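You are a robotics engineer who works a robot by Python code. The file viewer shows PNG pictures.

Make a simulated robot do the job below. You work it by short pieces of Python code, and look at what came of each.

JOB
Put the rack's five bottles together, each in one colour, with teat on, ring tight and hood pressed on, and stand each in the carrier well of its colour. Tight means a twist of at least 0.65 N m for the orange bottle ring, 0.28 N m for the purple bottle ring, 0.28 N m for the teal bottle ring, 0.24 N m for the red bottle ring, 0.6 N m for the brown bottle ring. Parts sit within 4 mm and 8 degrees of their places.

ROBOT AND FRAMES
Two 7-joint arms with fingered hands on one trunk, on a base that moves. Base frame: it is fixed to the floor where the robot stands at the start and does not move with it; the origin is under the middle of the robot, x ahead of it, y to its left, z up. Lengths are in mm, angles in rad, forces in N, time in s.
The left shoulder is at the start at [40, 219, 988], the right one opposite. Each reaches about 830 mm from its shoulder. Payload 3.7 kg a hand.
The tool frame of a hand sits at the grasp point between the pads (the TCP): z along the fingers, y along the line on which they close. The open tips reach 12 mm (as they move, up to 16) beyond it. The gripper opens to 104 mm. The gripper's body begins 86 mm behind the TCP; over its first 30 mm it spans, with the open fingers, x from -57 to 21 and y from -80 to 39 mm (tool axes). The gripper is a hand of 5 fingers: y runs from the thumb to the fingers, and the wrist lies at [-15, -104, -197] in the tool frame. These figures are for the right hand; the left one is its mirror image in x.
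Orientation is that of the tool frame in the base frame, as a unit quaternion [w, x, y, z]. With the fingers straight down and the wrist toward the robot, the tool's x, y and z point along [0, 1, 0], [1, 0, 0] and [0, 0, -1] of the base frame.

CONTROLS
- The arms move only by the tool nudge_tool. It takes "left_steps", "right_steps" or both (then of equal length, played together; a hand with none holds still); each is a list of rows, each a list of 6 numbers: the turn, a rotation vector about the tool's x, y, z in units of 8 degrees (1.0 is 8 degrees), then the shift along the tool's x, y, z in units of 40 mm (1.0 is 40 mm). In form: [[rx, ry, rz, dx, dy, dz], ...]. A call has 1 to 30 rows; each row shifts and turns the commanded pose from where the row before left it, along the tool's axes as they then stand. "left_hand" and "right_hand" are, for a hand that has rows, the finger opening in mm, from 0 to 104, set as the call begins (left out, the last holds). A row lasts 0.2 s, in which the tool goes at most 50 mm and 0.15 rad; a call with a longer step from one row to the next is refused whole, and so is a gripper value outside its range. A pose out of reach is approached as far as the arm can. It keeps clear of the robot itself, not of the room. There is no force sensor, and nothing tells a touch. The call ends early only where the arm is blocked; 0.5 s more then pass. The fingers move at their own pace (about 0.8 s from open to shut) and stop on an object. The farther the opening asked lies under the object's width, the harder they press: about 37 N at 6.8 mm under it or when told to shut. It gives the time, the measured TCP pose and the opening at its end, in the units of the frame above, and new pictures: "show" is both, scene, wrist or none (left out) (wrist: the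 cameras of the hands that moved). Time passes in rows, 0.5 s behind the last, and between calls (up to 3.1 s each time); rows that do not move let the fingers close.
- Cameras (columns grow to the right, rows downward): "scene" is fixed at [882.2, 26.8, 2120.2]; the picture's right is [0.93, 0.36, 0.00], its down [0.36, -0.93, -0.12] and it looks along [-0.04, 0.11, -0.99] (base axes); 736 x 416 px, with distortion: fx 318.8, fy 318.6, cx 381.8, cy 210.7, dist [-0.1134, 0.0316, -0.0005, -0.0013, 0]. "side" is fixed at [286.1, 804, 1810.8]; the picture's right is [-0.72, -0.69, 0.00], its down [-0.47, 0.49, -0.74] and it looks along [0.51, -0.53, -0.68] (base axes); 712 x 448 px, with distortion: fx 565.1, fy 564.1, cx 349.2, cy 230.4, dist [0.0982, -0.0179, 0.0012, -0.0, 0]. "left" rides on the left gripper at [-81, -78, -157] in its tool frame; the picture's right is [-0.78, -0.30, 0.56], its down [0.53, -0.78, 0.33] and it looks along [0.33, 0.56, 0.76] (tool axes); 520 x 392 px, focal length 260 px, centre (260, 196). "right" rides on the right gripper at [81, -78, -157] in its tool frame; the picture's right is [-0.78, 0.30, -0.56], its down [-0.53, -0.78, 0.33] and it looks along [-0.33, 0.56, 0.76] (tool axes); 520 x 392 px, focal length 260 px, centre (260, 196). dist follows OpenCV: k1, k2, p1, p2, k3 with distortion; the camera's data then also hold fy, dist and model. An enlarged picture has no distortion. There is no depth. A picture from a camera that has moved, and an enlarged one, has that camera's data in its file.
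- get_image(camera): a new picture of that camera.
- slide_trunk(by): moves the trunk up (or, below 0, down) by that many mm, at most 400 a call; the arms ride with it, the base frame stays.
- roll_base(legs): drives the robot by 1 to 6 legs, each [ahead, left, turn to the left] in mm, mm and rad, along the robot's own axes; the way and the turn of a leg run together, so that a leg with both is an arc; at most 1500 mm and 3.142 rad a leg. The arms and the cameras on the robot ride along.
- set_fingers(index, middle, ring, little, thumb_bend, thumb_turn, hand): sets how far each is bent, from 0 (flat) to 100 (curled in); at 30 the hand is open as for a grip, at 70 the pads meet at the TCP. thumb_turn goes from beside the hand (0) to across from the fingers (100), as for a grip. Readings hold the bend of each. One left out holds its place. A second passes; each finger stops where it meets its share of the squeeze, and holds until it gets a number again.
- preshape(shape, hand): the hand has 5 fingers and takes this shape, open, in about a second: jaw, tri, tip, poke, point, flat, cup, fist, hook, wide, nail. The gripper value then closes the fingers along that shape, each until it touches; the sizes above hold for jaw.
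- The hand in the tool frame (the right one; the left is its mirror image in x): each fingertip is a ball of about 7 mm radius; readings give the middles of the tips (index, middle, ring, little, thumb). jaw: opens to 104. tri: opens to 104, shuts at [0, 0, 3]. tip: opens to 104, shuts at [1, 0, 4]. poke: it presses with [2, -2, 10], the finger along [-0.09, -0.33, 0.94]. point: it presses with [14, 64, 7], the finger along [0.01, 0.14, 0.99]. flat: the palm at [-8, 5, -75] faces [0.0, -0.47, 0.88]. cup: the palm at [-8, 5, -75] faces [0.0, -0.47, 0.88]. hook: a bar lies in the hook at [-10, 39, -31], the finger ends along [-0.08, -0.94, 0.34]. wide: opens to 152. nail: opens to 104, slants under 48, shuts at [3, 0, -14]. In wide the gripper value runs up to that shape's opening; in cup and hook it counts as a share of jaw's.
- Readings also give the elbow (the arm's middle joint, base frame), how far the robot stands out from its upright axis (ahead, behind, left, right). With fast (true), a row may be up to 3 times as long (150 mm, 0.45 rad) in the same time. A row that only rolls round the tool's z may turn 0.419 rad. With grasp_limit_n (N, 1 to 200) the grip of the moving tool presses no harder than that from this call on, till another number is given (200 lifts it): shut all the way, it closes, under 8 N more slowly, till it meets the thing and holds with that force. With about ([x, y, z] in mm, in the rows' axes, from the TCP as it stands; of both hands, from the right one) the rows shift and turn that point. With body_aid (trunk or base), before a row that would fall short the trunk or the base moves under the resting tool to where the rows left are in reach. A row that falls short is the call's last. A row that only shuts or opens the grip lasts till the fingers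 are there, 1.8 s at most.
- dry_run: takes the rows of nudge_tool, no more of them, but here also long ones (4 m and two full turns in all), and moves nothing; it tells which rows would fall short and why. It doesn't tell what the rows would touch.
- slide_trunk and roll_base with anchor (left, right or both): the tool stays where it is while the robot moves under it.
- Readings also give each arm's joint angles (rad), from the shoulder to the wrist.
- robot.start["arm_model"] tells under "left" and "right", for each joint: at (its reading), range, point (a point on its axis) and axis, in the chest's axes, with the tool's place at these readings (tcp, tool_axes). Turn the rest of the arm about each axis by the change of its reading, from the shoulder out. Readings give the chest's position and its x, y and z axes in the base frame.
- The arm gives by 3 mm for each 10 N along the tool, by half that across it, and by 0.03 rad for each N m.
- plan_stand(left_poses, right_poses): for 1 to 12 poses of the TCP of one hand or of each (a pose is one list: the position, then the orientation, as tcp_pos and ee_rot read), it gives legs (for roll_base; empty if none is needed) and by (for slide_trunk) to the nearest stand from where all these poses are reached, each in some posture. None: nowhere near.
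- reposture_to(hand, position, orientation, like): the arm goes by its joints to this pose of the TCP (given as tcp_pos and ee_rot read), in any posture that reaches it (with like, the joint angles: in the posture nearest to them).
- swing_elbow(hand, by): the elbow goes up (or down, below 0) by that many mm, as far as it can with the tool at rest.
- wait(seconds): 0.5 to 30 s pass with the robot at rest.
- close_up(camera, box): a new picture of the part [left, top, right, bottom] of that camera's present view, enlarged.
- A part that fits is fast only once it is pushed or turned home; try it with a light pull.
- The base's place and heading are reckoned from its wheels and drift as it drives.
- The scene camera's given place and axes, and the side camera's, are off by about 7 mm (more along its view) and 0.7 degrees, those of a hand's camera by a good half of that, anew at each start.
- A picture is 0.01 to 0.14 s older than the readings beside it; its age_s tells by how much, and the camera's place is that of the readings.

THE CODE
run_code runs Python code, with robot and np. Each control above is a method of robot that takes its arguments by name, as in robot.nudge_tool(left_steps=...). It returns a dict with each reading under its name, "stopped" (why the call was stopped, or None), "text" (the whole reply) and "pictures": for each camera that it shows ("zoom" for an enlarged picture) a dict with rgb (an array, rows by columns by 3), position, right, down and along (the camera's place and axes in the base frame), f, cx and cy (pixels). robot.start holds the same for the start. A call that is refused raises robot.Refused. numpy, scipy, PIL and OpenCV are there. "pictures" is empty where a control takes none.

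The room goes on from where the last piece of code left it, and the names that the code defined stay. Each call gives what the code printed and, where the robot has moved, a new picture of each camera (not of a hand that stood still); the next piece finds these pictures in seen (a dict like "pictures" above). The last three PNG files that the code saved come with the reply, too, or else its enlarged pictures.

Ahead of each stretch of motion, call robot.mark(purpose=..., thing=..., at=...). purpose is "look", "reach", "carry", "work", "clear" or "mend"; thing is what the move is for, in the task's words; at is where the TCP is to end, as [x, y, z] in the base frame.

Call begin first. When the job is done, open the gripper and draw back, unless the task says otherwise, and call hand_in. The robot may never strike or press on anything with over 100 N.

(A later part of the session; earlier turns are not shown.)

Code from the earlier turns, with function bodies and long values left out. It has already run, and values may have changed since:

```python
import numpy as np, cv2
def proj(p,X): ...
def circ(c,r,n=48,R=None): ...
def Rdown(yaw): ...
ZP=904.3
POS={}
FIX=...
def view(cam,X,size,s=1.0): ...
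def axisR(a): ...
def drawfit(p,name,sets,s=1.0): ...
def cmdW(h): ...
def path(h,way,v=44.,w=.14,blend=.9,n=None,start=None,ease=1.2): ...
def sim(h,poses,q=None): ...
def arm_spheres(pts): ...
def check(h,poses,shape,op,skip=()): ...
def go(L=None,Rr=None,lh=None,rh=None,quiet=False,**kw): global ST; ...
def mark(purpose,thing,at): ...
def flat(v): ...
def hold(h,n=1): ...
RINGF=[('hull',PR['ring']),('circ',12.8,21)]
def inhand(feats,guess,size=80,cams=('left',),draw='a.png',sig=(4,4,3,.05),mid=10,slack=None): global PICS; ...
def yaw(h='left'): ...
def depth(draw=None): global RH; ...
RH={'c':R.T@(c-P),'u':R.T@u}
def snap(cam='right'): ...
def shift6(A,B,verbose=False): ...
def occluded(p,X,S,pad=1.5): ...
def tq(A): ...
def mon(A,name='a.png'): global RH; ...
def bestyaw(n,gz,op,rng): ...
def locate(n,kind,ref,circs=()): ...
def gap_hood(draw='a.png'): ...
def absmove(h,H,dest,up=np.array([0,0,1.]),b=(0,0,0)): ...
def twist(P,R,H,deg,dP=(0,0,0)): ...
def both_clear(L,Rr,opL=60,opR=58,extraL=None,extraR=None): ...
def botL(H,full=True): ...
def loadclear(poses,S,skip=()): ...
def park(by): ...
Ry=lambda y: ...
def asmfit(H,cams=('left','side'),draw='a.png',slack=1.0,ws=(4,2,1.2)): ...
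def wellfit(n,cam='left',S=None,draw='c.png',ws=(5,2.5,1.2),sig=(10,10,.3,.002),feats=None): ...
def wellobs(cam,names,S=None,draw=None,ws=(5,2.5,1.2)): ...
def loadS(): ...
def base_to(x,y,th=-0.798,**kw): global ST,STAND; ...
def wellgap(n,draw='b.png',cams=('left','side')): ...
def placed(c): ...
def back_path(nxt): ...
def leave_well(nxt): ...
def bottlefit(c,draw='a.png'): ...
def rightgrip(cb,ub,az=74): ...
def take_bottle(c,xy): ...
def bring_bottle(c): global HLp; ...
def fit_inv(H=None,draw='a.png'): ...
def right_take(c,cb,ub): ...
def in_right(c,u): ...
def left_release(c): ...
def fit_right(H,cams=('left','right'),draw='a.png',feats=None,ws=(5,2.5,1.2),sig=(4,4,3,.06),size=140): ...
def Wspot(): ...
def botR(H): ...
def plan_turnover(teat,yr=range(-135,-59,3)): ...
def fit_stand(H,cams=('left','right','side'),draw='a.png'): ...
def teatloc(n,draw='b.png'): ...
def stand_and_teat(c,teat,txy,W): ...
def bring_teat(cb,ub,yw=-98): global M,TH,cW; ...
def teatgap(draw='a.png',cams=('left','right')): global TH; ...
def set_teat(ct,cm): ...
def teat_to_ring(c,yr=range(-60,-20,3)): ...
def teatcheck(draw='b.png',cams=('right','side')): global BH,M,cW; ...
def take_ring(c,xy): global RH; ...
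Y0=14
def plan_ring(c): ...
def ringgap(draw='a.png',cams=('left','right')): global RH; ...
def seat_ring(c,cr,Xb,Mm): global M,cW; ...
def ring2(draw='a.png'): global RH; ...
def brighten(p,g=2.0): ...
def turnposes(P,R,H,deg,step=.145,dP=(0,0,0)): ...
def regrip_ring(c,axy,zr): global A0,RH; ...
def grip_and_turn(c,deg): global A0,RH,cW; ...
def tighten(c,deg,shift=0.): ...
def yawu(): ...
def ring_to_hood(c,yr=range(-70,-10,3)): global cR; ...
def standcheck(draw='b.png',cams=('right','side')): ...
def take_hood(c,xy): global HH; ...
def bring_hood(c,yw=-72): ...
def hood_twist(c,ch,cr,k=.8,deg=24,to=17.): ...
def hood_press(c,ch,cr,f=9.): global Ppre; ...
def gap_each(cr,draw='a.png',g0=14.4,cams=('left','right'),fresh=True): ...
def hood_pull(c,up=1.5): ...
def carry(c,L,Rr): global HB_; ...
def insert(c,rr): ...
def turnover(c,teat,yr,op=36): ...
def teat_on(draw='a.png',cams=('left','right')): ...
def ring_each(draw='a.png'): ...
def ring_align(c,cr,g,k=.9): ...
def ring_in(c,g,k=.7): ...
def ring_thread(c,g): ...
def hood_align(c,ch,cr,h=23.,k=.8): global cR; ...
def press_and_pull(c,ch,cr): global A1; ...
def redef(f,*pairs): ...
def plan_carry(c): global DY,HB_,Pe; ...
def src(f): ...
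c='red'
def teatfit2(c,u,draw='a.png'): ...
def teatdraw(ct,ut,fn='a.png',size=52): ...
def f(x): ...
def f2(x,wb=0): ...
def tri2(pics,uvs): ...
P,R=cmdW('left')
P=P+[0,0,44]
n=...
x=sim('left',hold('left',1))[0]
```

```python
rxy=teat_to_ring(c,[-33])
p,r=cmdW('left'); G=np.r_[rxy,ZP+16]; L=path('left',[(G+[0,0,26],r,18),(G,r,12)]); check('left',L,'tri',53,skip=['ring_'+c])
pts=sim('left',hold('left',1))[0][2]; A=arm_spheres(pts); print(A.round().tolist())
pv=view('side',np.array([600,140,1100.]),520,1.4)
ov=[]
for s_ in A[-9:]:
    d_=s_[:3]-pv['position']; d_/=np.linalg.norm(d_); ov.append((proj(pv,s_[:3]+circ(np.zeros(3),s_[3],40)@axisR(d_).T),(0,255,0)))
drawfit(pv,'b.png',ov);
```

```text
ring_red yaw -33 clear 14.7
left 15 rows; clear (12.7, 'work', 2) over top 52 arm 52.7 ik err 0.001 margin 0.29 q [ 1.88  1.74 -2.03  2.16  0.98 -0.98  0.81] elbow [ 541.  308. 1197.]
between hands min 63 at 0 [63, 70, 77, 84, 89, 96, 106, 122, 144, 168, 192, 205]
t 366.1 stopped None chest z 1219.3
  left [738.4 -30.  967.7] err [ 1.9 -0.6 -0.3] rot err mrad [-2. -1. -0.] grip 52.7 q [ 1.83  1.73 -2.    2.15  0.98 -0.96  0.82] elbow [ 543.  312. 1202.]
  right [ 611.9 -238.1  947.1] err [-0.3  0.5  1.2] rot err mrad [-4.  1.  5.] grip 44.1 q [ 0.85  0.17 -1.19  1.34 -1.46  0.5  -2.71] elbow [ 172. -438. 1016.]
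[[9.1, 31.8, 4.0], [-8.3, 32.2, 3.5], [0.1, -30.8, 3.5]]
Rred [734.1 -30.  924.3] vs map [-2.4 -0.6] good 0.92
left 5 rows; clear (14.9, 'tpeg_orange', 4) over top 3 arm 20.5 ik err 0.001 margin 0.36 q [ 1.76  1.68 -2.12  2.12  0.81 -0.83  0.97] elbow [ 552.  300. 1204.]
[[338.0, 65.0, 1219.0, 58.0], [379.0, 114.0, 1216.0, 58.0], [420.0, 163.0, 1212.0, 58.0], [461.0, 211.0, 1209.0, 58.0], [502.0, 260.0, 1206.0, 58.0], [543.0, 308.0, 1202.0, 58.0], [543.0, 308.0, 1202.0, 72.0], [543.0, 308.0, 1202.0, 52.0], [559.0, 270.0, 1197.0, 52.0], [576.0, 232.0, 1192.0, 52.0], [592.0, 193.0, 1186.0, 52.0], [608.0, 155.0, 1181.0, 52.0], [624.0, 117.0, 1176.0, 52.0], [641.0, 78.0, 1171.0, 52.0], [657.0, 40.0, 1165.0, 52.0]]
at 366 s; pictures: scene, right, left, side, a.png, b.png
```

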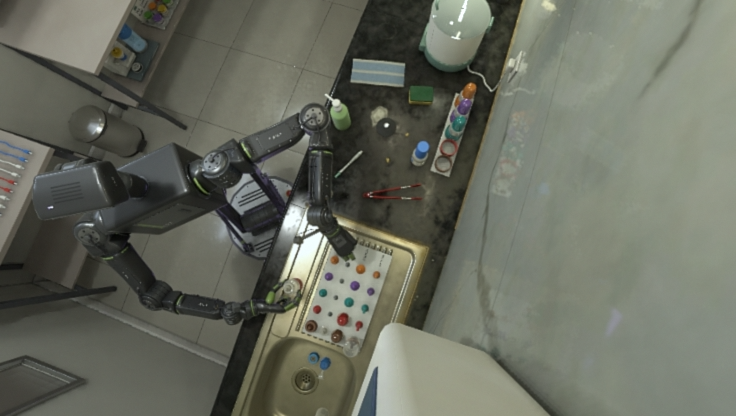

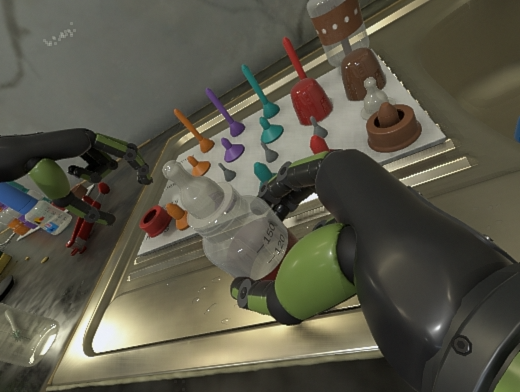

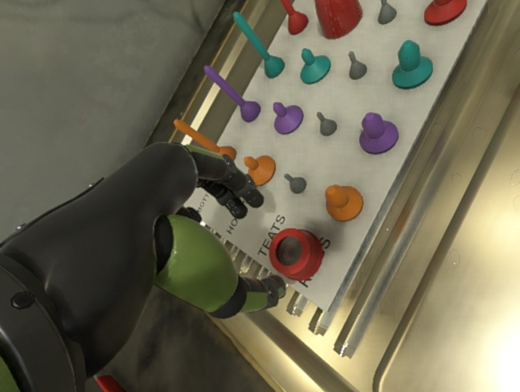

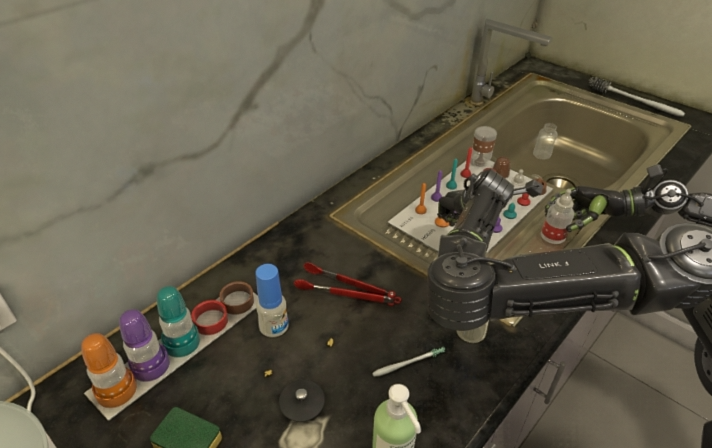

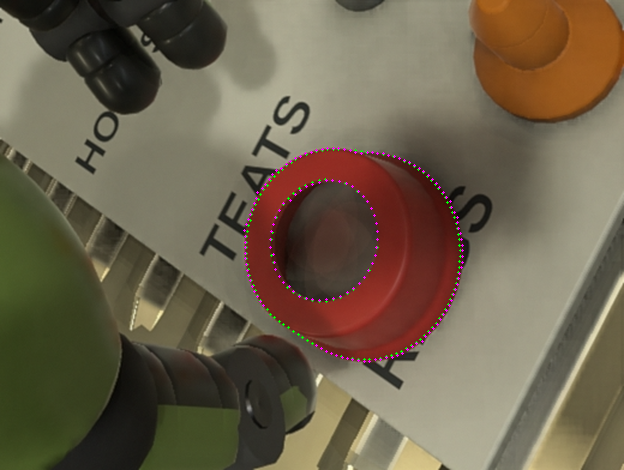

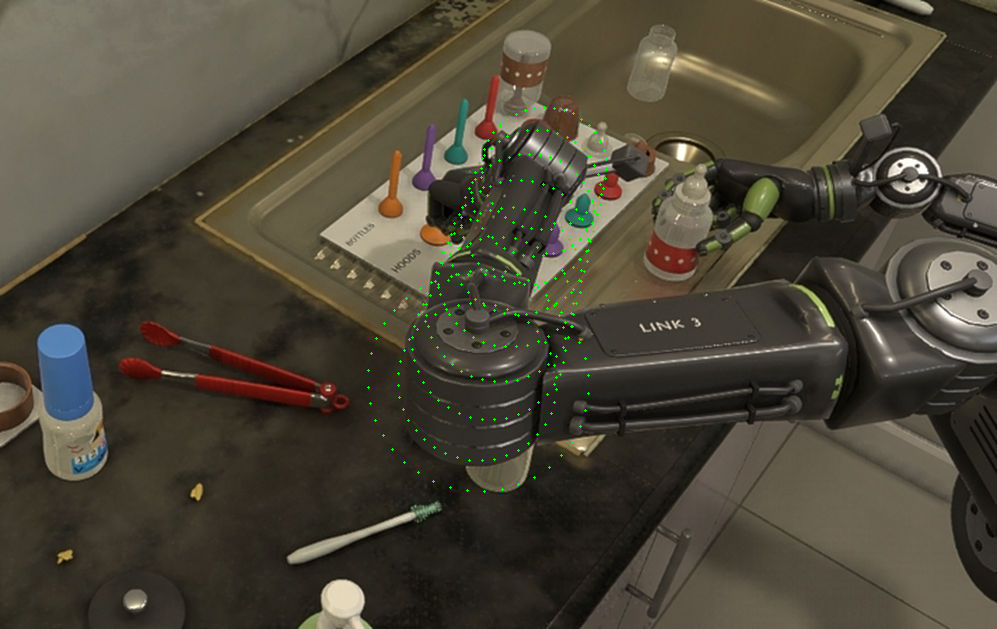

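```python
take_ring(c,rxy); L=plan_ring(c)
```

```text
left 5 rows; clear (15.8, 'tpeg_orange', 4) over top 3 arm 20.4 ik err 0.001 margin 0.36 q [ 1.76  1.69 -2.12  2.13  0.81 -0.84  0.97] elbow [ 551.  301. 1204.]
between hands min 190 at 4 [202, 200, 199, 193, 190]
t 367.6 stopped None chest z 1219.3
  left [733.1 -30.4 920.6] err [ 0.4 -0.8  0.9] rot err mrad [-2. -1. -0.] grip 52.7 q [ 1.74  1.69 -2.09  2.13  0.82 -0.83  0.96] elbow [ 549.  303. 1208.]
369.1 35.4 [[-7.9, 25.2, 3.7], [8.7, 24.0, 3.2], [0.0, -26.0, 2.4]]
fit [731.6 -30.8 903.6] axis [0.01, -0.009, 1.0] sd [0.4 0.3 0.4] [0.6 0.6] feat(pic,j,n,good,bias) [(0, 0, 99, 95, 0.02), (0, 1, 48, 46, -0.06)]
in hand [-1.2 -1.  17.4] [-0.003  0.015 -1.   ]
left 13 rows; clear (5.7, 'work', 11) over top 62 arm 64.6 ik err 0.001 margin 0.19 q [ 1.82  0.76 -1.87  2.16  1.08 -1.71  2.1 ] elbow [ 651.   41. 1273.]
between hands min 44 at 15 [192, 199, 197, 176, 150, 127, 108, 97, 97, 96, 88, 78]
ring clear [20, 24, 26, 23, 37, 53, 73, 51, 25, 16, 16, 11, 3, 2, 2, 1]
dry: every row is in reach
at 369 s; pictures: scene, left, side, a.png
```

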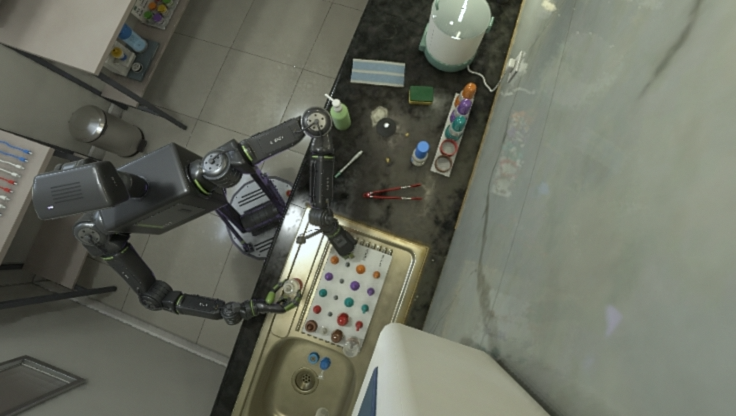

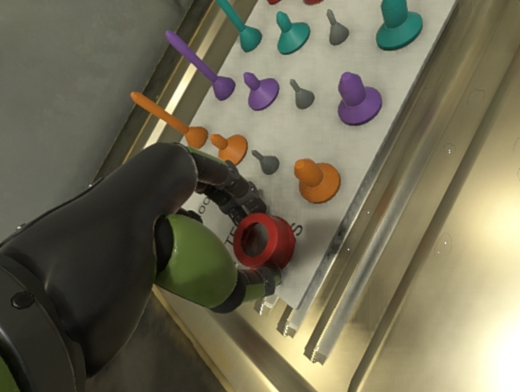

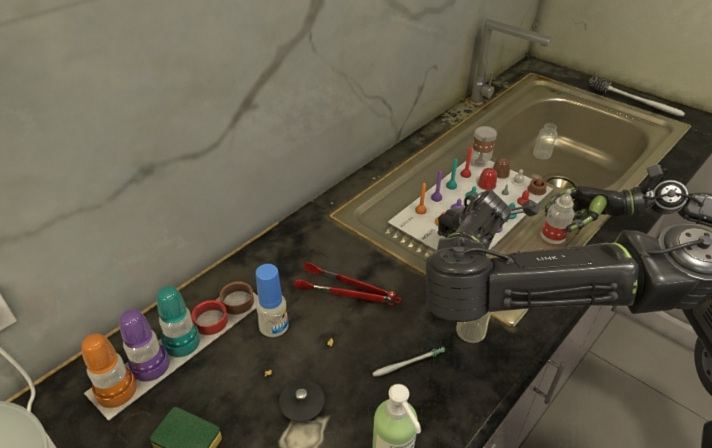

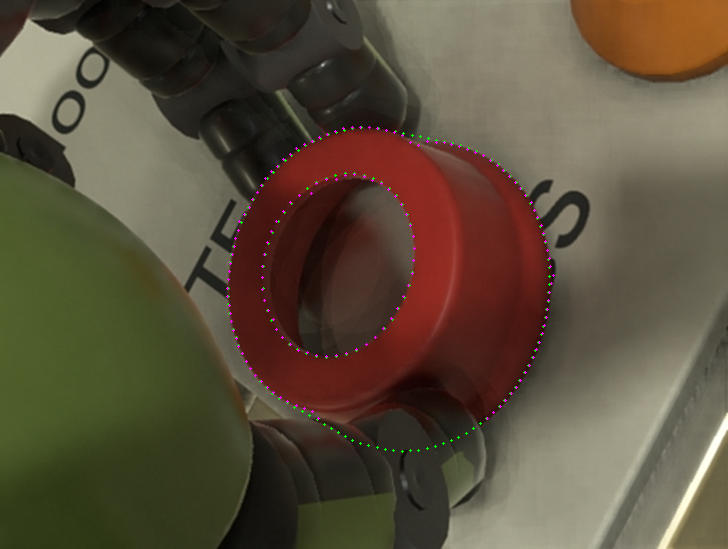

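```python
print([np.round(p[0]).tolist() for p in L])
mark('carry',c+' ring',L[-1][0]); go(L); cr,ur,g=ring_each()
```

```text
[[733.0, -30.0, 924.0], [733.0, -30.0, 939.0], [731.0, -33.0, 962.0], [719.0, -54.0, 979.0], [704.0, -80.0, 994.0], [689.0, -106.0, 1009.0], [674.0, -132.0, 1024.0], [659.0, -158.0, 1040.0], [645.0, -183.0, 1058.0], [632.0, -205.0, 1068.0], [621.0, -224.0, 1068.0], [616.0, -233.0, 1062.0], [616.0, -233.0, 1050.0], [616.0, -233.0, 1038.0], [616.0, -233.0, 1027.0], [616.0, -233.0, 1022.0]]
t 372.8 stopped None chest z 1221.2
  left [ 616.  -232.5 1021.6] err [ 0.4  0.8 -0.3] rot err mrad [ 2.  5. -2.] grip 35.3 q [ 1.85  0.77 -1.9   2.17  1.09 -1.68  2.11] elbow [ 646.   46. 1282.]
fit [ 615.2 -235.9 1004.8] axis [0.005, -0.011, 1.0] sd [0.5 0.5 0.5] [0.4 0.5] feat(pic,j,n,good,bias) [(0, 0, 100, 93, 0.08), (0, 1, 48, 36, 0.04), (1, 0, 90, 74, -0.07)]
in hand [-3.5 -0.7 16.8] [-0.012  0.016 -1.   ] ball [ 616.8 -233.2 1027.9] [36, 36] ring - ball [ -1.6  -2.8 -23.1]
ring - ball, picture by picture [  0.69  -0.9  -25.48]
at 373 s; pictures: scene, left, side, a.png
```

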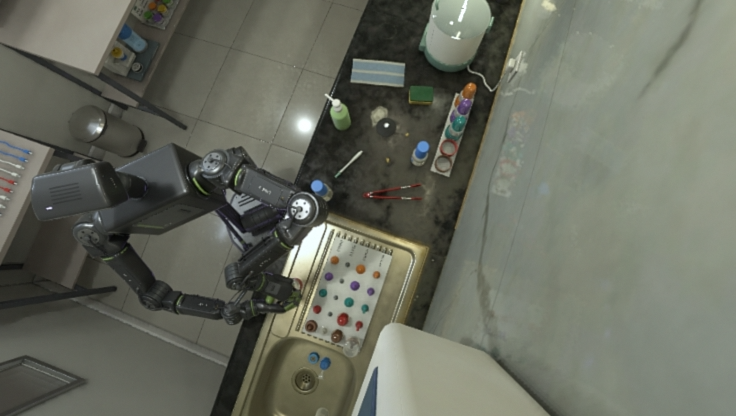

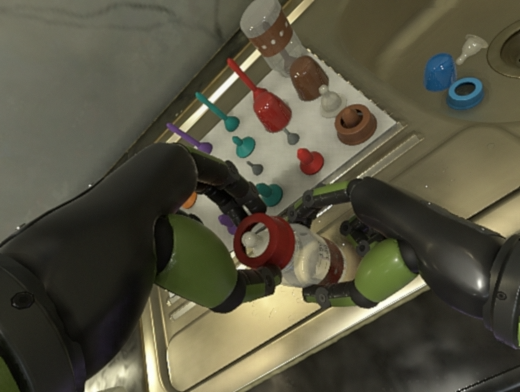

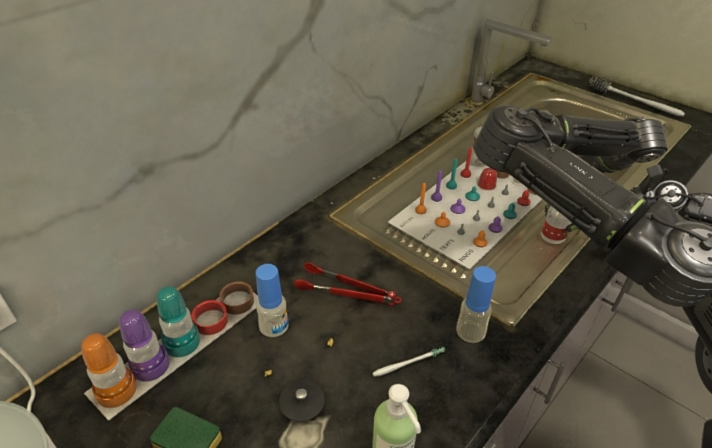

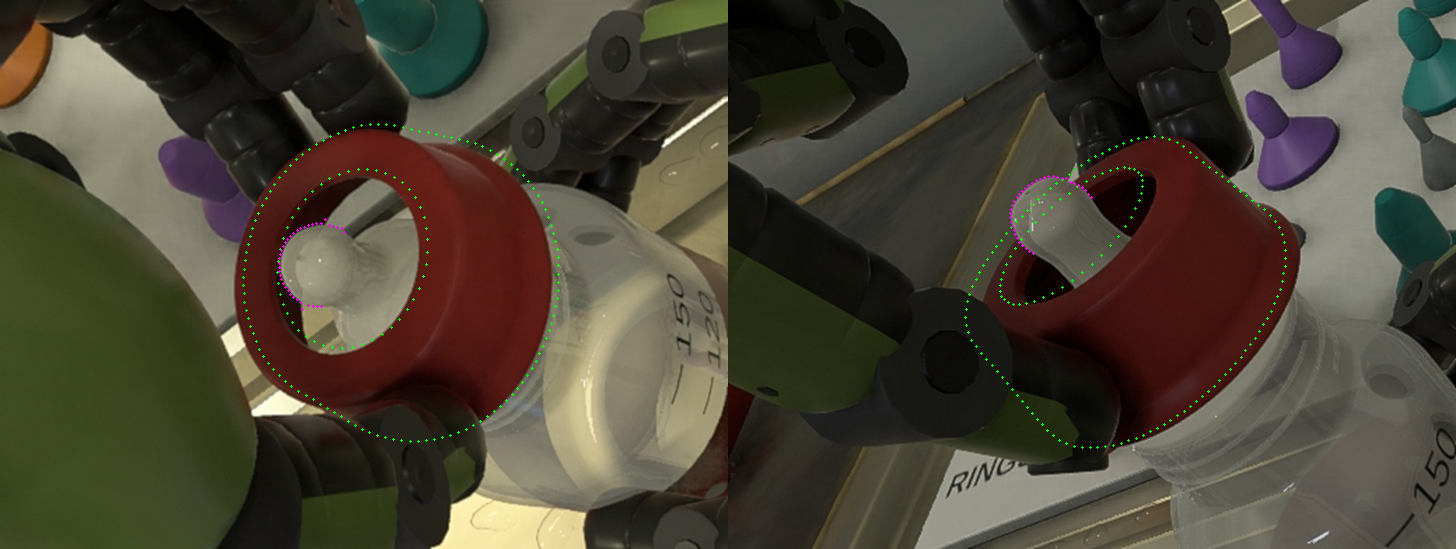

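```python
print(Y0,yaw())
cr,ur,g=ring_align(c,cr,g)
RHj=RH; RHl=inhand(RINGF,{'c':np.array([-1.2,-1,17.4]),'u':np.array([0,0.015,-1.])},sig=(3,3,1.5,.03)); RH=RHj
ring_each();
```

```text
14 -3.9986494537765007
t 373.7 stopped None chest z 1221.2
  left [ 614.4 -232.1 1017.3] err [-0.5  0.2 -1.1] rot err mrad [ 0.  1. -2.] grip 35.5 q [ 1.84  0.77 -1.91  2.18  1.07 -1.68  2.13] elbow [ 650.   47. 1277.]
fit [ 614.3 -235.6 1001.8] axis [-0.002, 0.022, 1.0] sd [0.5 0.5 0.5] [0.4 0.5] feat(pic,j,n,good,bias) [(0, 0, 102, 89, 0.1), (0, 1, 48, 32, 0.09), (1, 0, 87, 82, -0.07)]
in hand [-3.3 -0.2 15.5] [ 0.009  0.017 -1.   ] ball [ 617.7 -232.  1027.3] [36, 34] ring - ball [ -3.4  -3.6 -25.5]
ring - ball, picture by picture [ -0.08  -0.81 -28.88]
fit [ 613.9 -234.  1003.2] axis [-0.013, 0.012, 1.0] sd [0.4 0.3 0.4] [0.5 0.6] feat(pic,j,n,good,bias) [(0, 0, 100, 96, 0.04), (0, 1, 48, 34, -0.03)]
in hand [-1.8 -0.6 14.1] [-0.002  0.006 -1.   ]
fit [ 614.2 -235.6 1002. ] axis [-0.001, 0.022, 1.0] sd [0.5 0.5 0.5] [0.4 0.5] feat(pic,j,n,good,bias) [(0, 0, 102, 87, 0.11), (0, 1, 48, 35, 0.09), (1, 0, 86, 80, -0.08)]
in hand [-3.3 -0.2 15.4] [ 0.009  0.018 -1.   ] ball [ 617.8 -232.  1027.3] [37, 34] ring - ball [ -3.6  -3.6 -25.3]
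ring - ball, picture by picture [ -0.1   -0.79 -28.86]
at 374 s; pictures: scene, left, side, a.png
```

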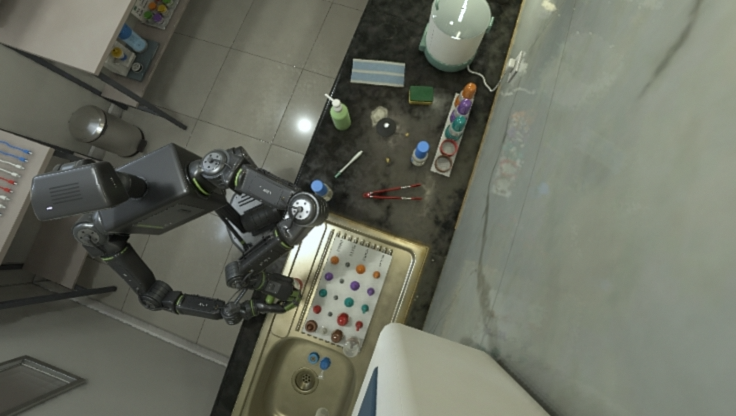

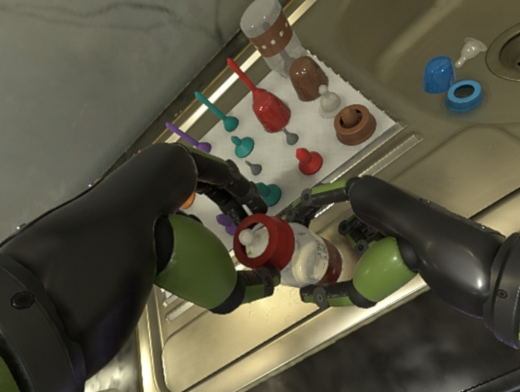

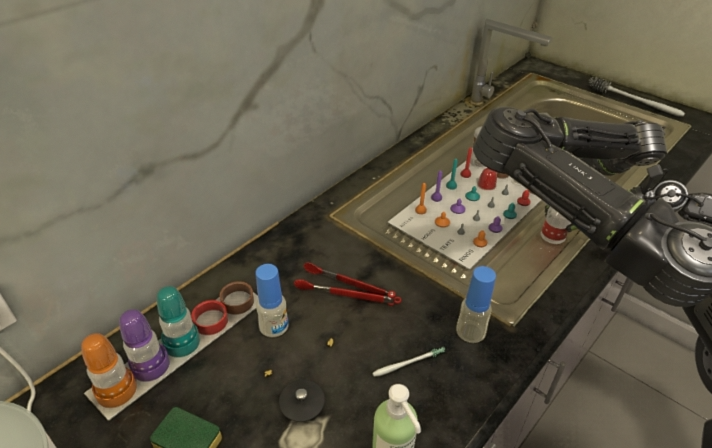

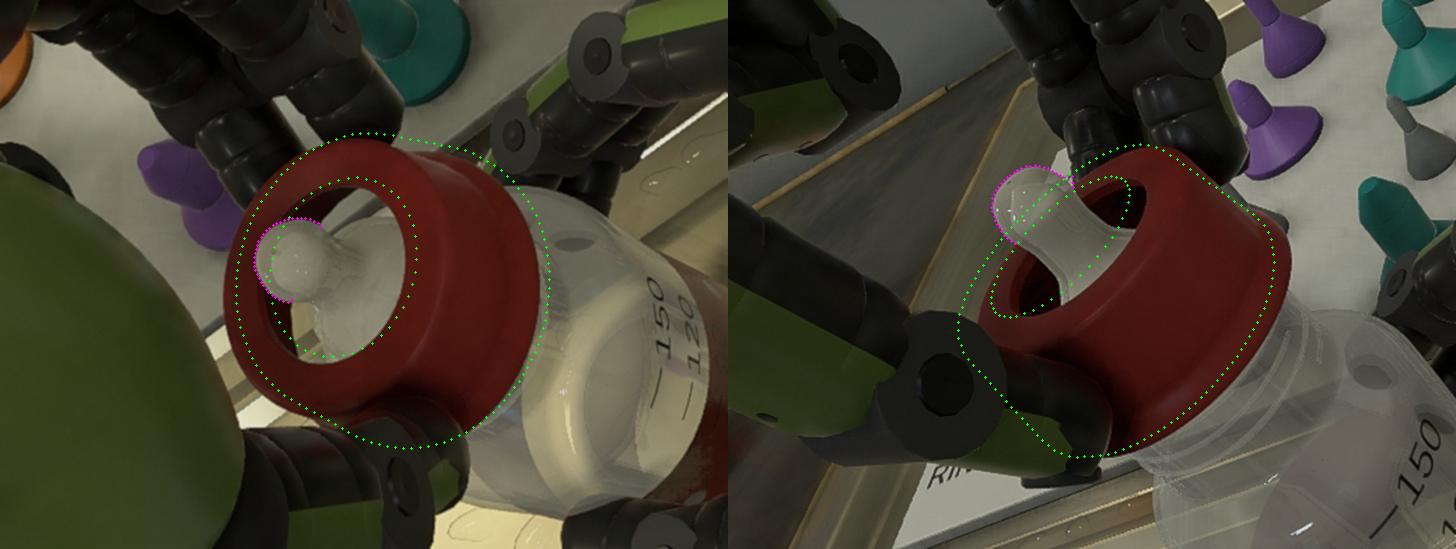

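```python
RH={'c':np.array([-1.3,-0.3,17.]),'u':np.array([0.003,0.011,-1.])}; RH0=RH
cr,ur,g=ring_in(c,g,k=.9)
```

```text
t 375.3 stopped None chest z 1220.8
  left [ 614.4 -232.1 1013.6] err [-0.1 -0.4  0.9] rot err mrad [-2.  4. -3.] grip 35.4 q [ 1.84  0.66 -1.93  2.08  1.21 -1.8   2.41] elbow [ 644.   12. 1285.]
  right [ 612.  -238.3  947. ] err [-0.2  0.3  1.1] rot err mrad [-3. -1.  5.] grip 43.8 q [ 0.84  0.17 -1.19  1.34 -1.47  0.5  -2.71] elbow [ 172. -437. 1017.]
fit [ 614.2 -235.9  996.1] axis [-0.009, 0.015, 1.0] sd [0.6 0.5 0.5] [0.5 0.5] feat(pic,j,n,good,bias) [(0, 0, 97, 89, 0.02), (0, 1, 41, 34, 0.03), (1, 0, 75, 65, -0.04)]
in hand [-3.4 -1.4 17.5] [ 0.002  0.011 -1.   ] ball [ 615.6 -234.2 1029. ] [38, 36] ring - ball [ -1.4  -1.7 -32.9]
ring - ball, picture by picture [  0.07  -0.13 -34.53]
at 375 s; pictures: scene, left, side, a.png
```

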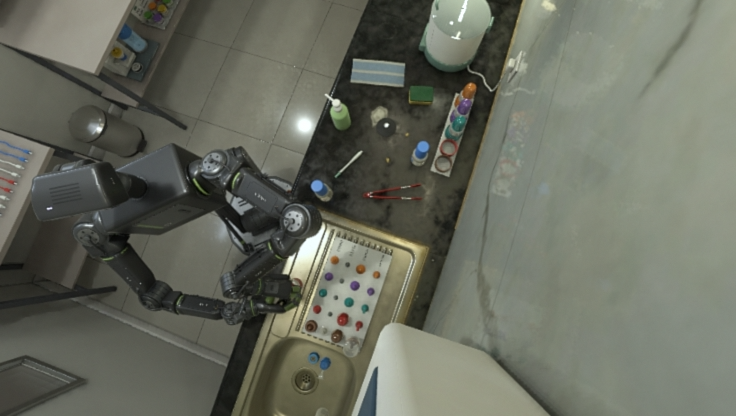

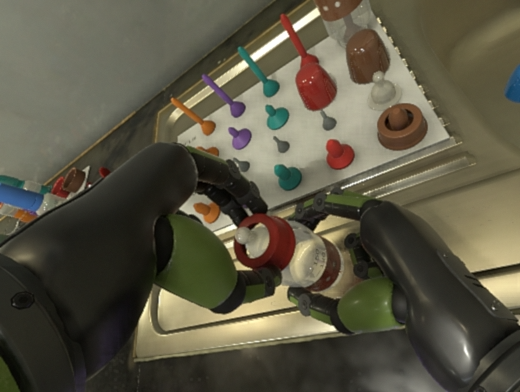

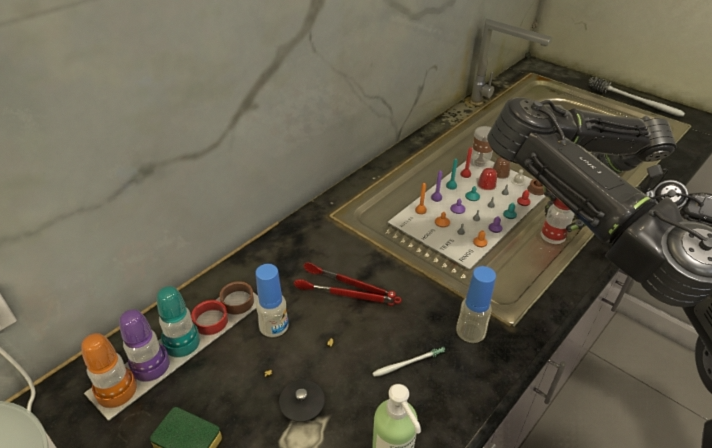

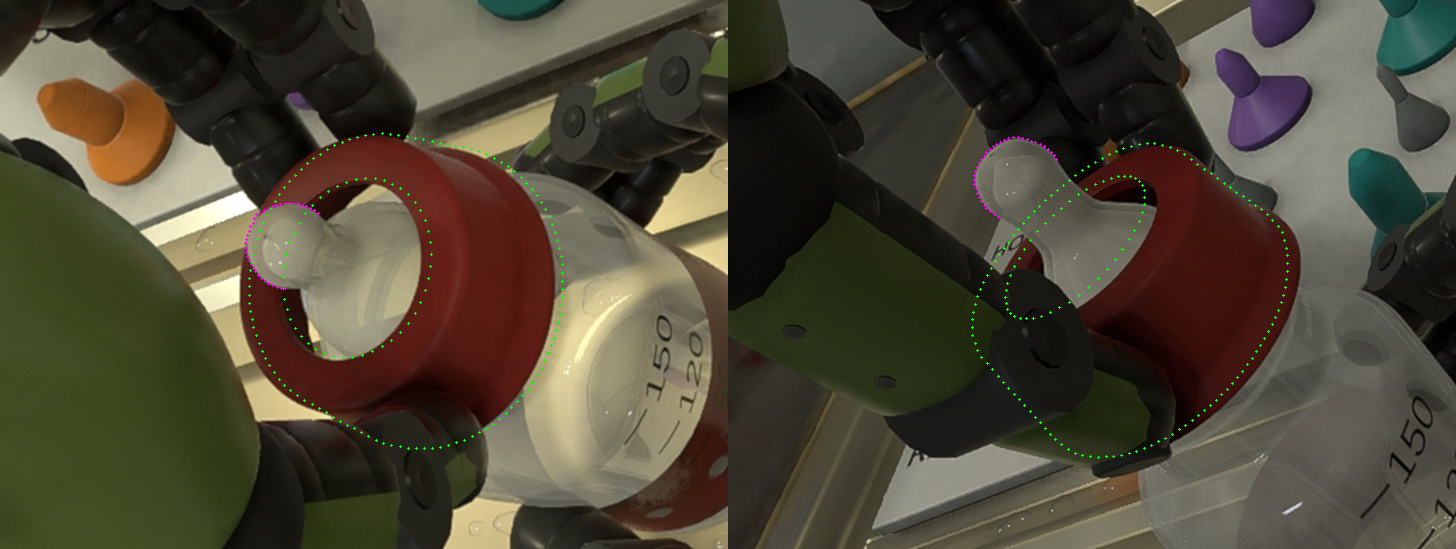

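```python
RH={'c':np.array([-1.3,-0.5,17.]),'u':np.array([0.003,0.011,-1.])}
d1=ring_thread(c,g)
```

```text
t 376.5 stopped None chest z 1220.7
  left [ 615.4 -233.7 1002.5] err [ 0.9 -2.   2.7] rot err mrad [-0. -0.  4.] grip 35.5 q [ 1.81  0.65 -1.94  2.07  1.19 -1.79  2.43] elbow [ 644.    9. 1277.]
tip over ring base 44.70 miss 0.2 n 35 ring [ 613.4 -234.4  986.8] [-0.009 -0.002  1.   ] in hand [-0.  -2.4 15.7]
dry: every row is in reach
274
t 381.8 stopped None chest z 1219.7
  left [ 612.7 -235.8 1000.1] err [-0.6 -1.3  1.3] rot err mrad [-0.  2.  2.] grip 35.9 q [ 1.77  0.44 -1.97  1.4   1.99 -1.94 -2.84] elbow [ 626.  -54. 1271.]
  right [ 611.  -239.4  947.7] err [-1.2 -0.8  1.8] rot err mrad [-1. -2.  0.] grip 43.9 q [ 0.85  0.17 -1.19  1.34 -1.47  0.49 -2.7 ] elbow [ 172. -436. 1017.]
tip over ring base 47.66 miss 0.0 n 37 ring [ 614.1 -235.   984.6] [ 0.001 -0.003  1.   ] in hand [-1.4  0.2 15.5]
[[-8.9, 25.2, 3.8], [8.8, 23.7, 4.0], [0.6, -25.6, 3.1]] [[9.1, 31.8, 4.0], [-8.3, 32.2, 3.5], [0.0, -31.0, 2.3]]
at 382 s; pictures: scene, left, side, a.png
```

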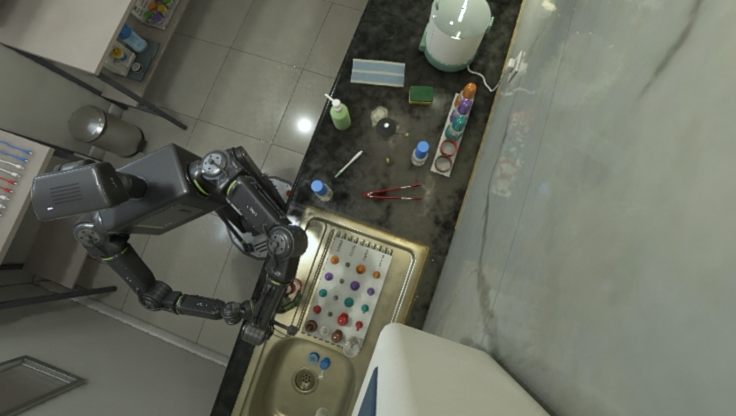

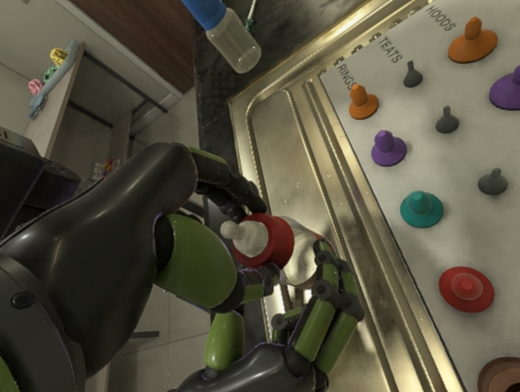

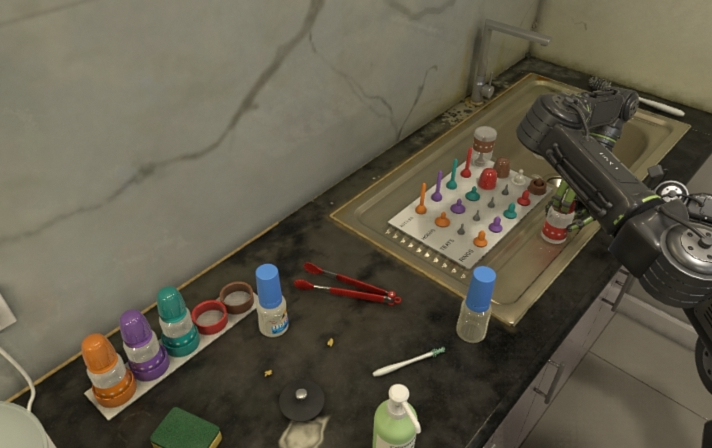

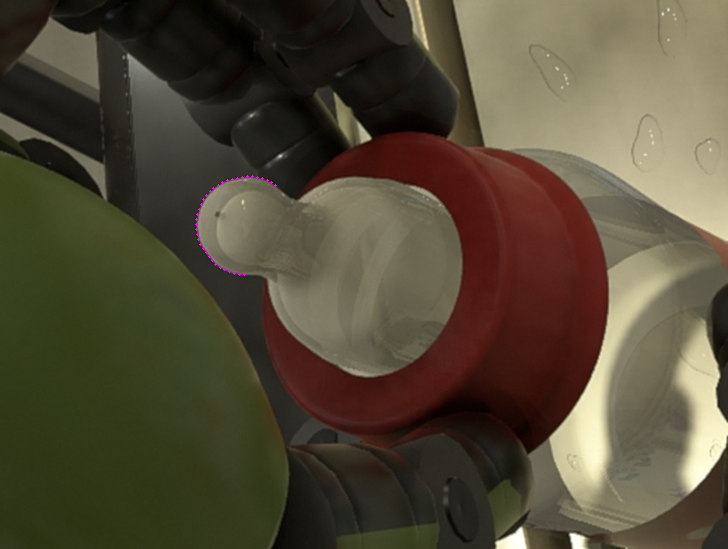

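```python
regrip_ring(c,np.array([614.3,-234.5]),983.8)
```

```text
left 16 rows; clear (4.1, 'work', 10) over top 82 arm 125.5 ik err 0.001 margin 0.07 q [ 2.01  0.56 -2.18  2.04  1.32 -1.58  2.46] elbow [ 628.  -11. 1327.]
between hands min 13 at 10 [16, 16, 16, 15, 16, 20, 23, 22, 22, 15, 13, 13]
dry: every row is in reach
t 386.7 stopped None chest z 1219.6
  left [ 615.9 -235.4  998.8] err [ 0.2 -0.2  0.5] rot err mrad [-4. -2.  2.] grip 58.2 q [ 1.84  0.64 -1.97  2.05  1.22 -1.75  2.42] elbow [ 646.   11. 1283.]
fit [ 612.9 -233.5  983.7] axis [-0.003, -0.0, 1.0] sd [0.3 0.3 0.4] [0.5 0.4] feat(pic,j,n,good,bias) [(0, 0, 101, 95, 0.01), (0, 1, 34, 30, 0.02)]
in hand [ 2.6 -2.4 15.1] [-0.004 -0.002 -1.   ]
at 387 s; pictures: scene, left, side, a.png
```

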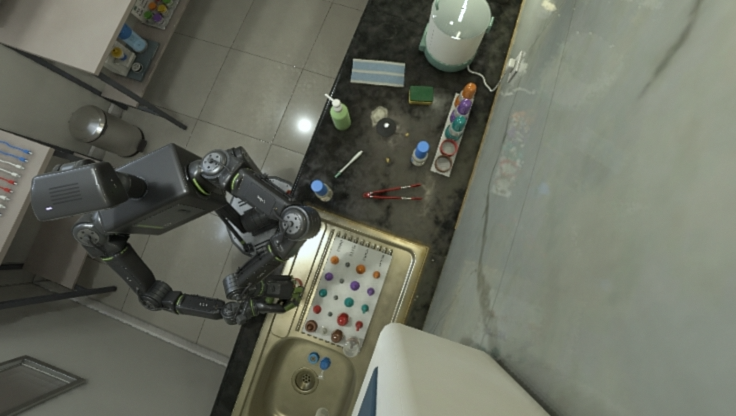

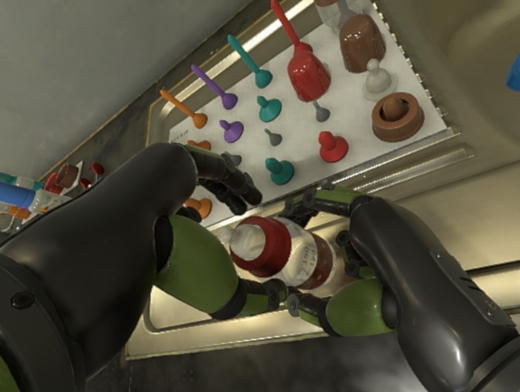

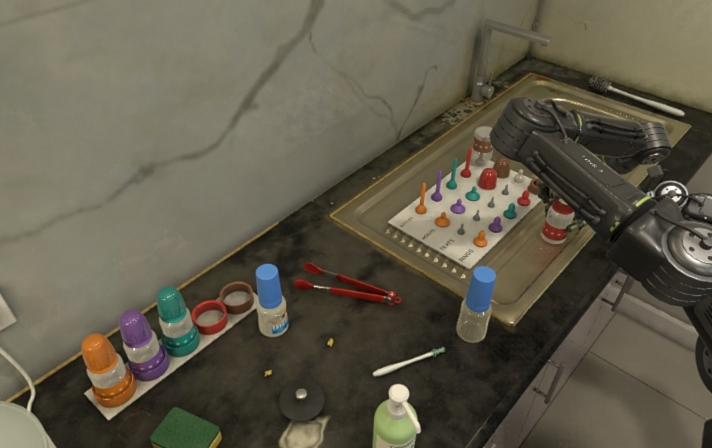

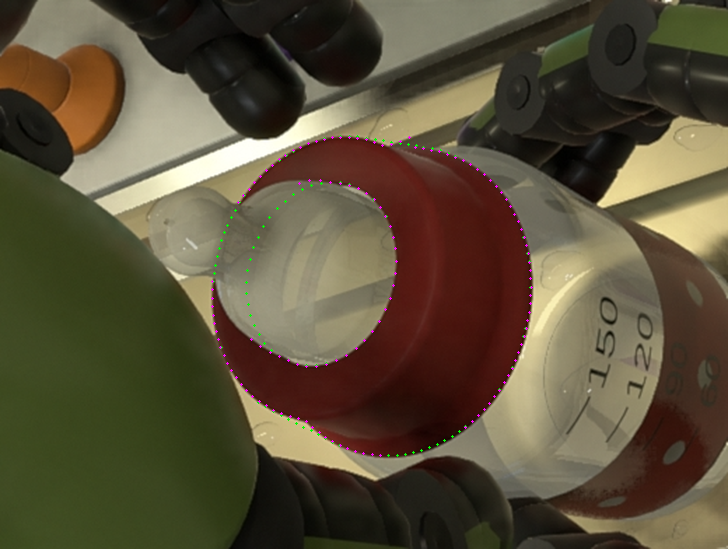

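```python
grip_and_turn(c,145)
```

```text
t 388.6 stopped None chest z 1219.6
  left [ 614.3 -235.9  998.7] err [-0.5 -1.5  0.7] rot err mrad [ 0.  0. -1.] grip 29.6 q [ 1.84  0.64 -1.97  2.05  1.22 -1.75  2.42] elbow [ 646.   11. 1283.]
  right [ 611.4 -236.9  945.8] err [-0.8  1.7 -0.1] rot err mrad [-2. -1.  6.] grip 39.6 q [ 0.84  0.17 -1.19  1.34 -1.46  0.5  -2.71] elbow [ 174. -435. 1019.]
fit [ 612.9 -234.1  983.9] axis [-0.002, -0.003, 1.0] sd [0.3 0.4 0.5] [0.5 0.5] feat(pic,j,n,good,bias) [(0, 0, 78, 77, -0.01), (0, 1, 34, 30, 0.02)]
in hand [ 2.1 -1.  14.8] [-0.002 -0.002 -1.   ]
[[-9.0, 23.5, 3.8], [10.1, 24.2, 4.5], [-1.4, -25.8, 3.0]] [[9.1, 31.8, 4.0], [-9.5, 31.6, 3.6], [0.4, -30.0, 3.2]]
dry: every row is in reach
t 391.8 stopped None chest z 1217.5
  left [ 611.2 -232.9  997.6] err [0.9 0.1 1.3] rot err mrad [-7.  5.  5.] grip 26.9 q [ 1.78  1.03 -1.93  1.76  2.2  -0.96 -1.01] elbow [ 649.  126. 1249.]
  right [ 611.4 -238.2  947.2] err [-0.8  0.4  1.3] rot err mrad [-1. -4.  1.] grip 38.7 q [ 0.85  0.18 -1.19  1.35 -1.47  0.49 -2.69] elbow [ 171. -440. 1015.]
tip over ring base 49.19 miss 0.1 n 32 ring [ 612.9 -232.8  983.4] [-0.004  0.002  1.   ] in hand [ 1.3 -1.3 14.2]
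twist 0.12 right gives [-0.4  0.1 -3.6] [-0.2 -0.9  0. ] ring [ 612.9 -233.5  982.3] [-0.005 -0.003  1.   ] in hand [ 1.7 -0.8 15.3]
  L [[-10.0, 22.2, 3.8], [10.1, 24.2, 4.5], [0.9, -26.4, 2.5]] R [[8.7, 31.2, 4.2], [-9.2, 30.6, 4.3], [0.4, -30.0, 3.2]]
at 392 s; pictures: scene, right, left, side, a.png
```

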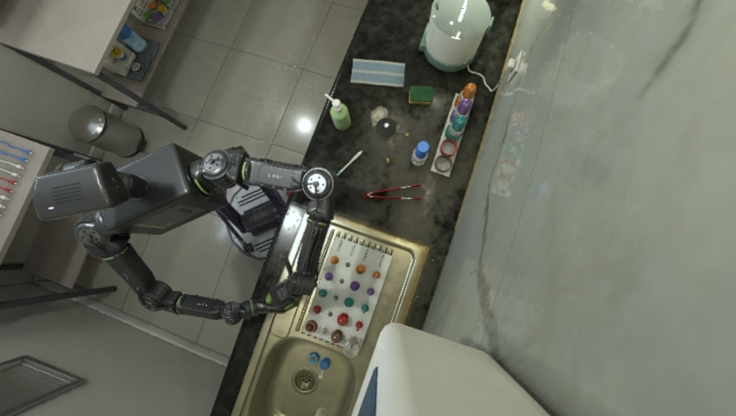

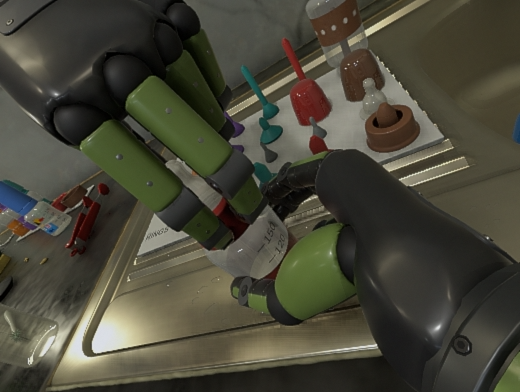

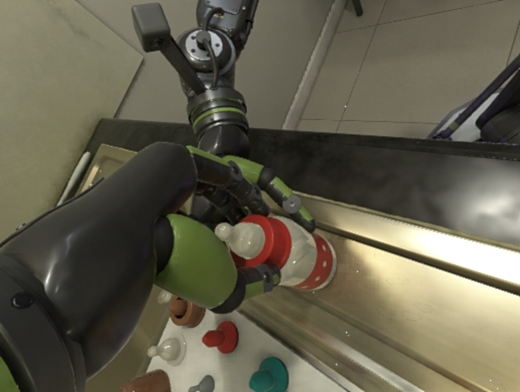

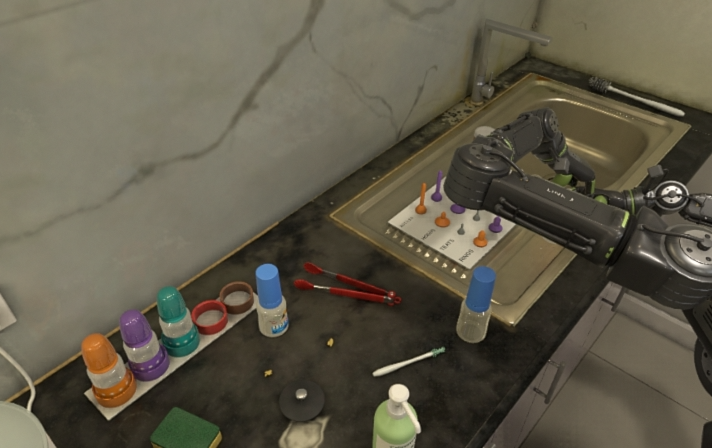

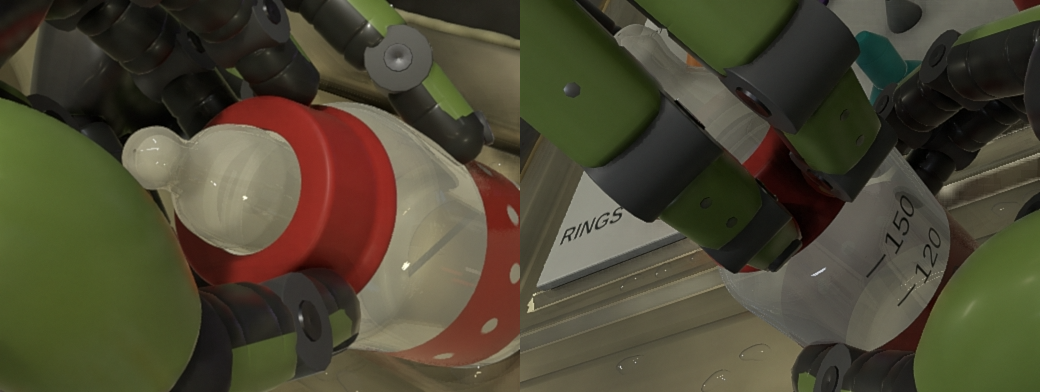

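```python
x=tighten(c,16); depth()
```

```text
t 392.7 stopped None chest z 1217.6
  left [ 611.6 -232.8  997.5] err [ 1.1 -0.3  1.2] rot err mrad [-6.  6.  3.] grip 26.8 q [ 1.72  0.96 -1.85  1.64  2.28 -1.16 -1.3 ] elbow [ 653.  103. 1243.]
  right [ 611.5 -238.2  947. ] err [-0.7  0.4  1.1] rot err mrad [ 0. -1. -3.] grip 38.5 q [ 0.85  0.18 -1.19  1.35 -1.48  0.49 -2.69] elbow [ 173. -439. 1017.]
twist 0.16 right gives [-1.  -0.2 -4.8] [-0.1 -0.9 -0.1] ring [ 613.6 -233.5  981.5] [-0.002 -0.001  1.   ] in hand [ 1.7 -1.4 16. ]
  L [[-10.0, 22.2, 3.8], [10.7, 23.1, 3.9], [-0.7, -25.8, 3.1]] R [[8.7, 31.2, 4.2], [-9.2, 30.6, 4.3], [0.4, -30.0, 3.2]]
tip over ring base 49.36 miss 0.0 n 33 ring [ 614.  -233.   982.6] [-0.004  0.001  1.   ] in hand [ 1.5 -2.  14.9]
at 393 s; pictures: scene, left, side, a.png
```

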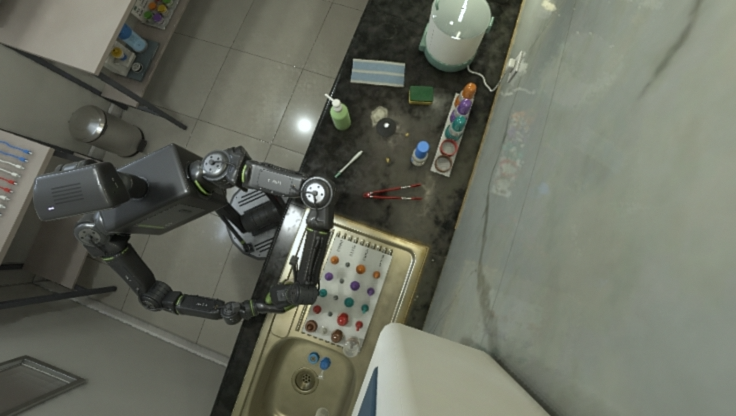

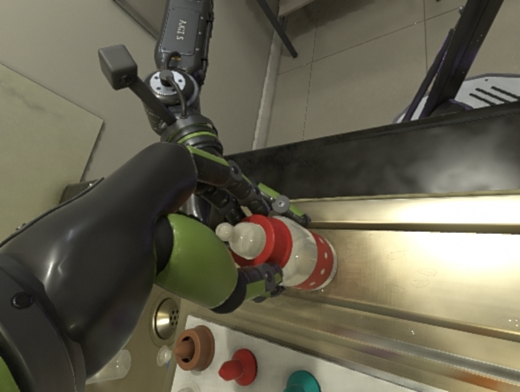

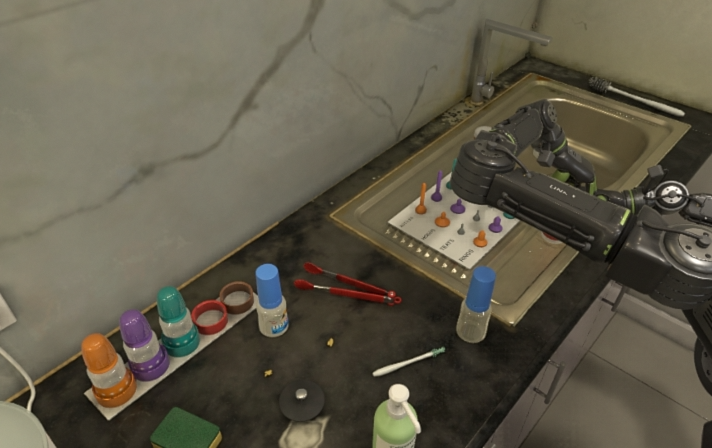

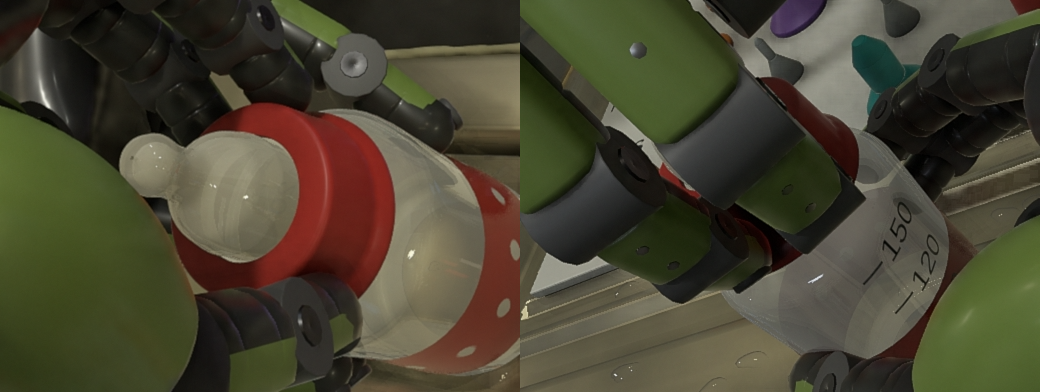

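```python
x=tighten(c,16); depth()
```

```text
t 393.6 stopped None chest z 1215.5
  left [ 611.1 -233.2  997.5] err [ 0.4 -1.3  1.2] rot err mrad [-10.   3.  10.] grip 26.6 q [ 1.71  0.87 -1.84  1.53  2.32 -1.33 -1.54] elbow [ 655.   76. 1243.]
  right [ 611.3 -237.8  947. ] err [-0.9  0.8  1.1] rot err mrad [-0. -4. -4.] grip 38.1 q [ 0.85  0.18 -1.2   1.36 -1.49  0.48 -2.67] elbow [ 173. -439. 1017.]
twist 0.24 right gives [-0.5 -0.9 -7.3] [-0.2 -0.6 -0.1] ring [ 613.4 -232.8  980.4] [0.004 0.003 1.   ] in hand [ 0.2 -2.4 17.1]
  L [[-9.2, 22.1, 2.5], [11.1, 22.1, 3.9], [-4.6, -25.8, 3.3]] R [[8.7, 31.2, 4.2], [-9.2, 30.6, 4.3], [0.3, -31.1, 2.9]]
tip over ring base 49.63 miss 0.1 n 33 ring [ 613.4 -230.5  982.3] [-0.     0.005  1.   ] in hand [-2.  -3.1 15.1]
at 394 s; pictures: scene, left, side, a.png
```

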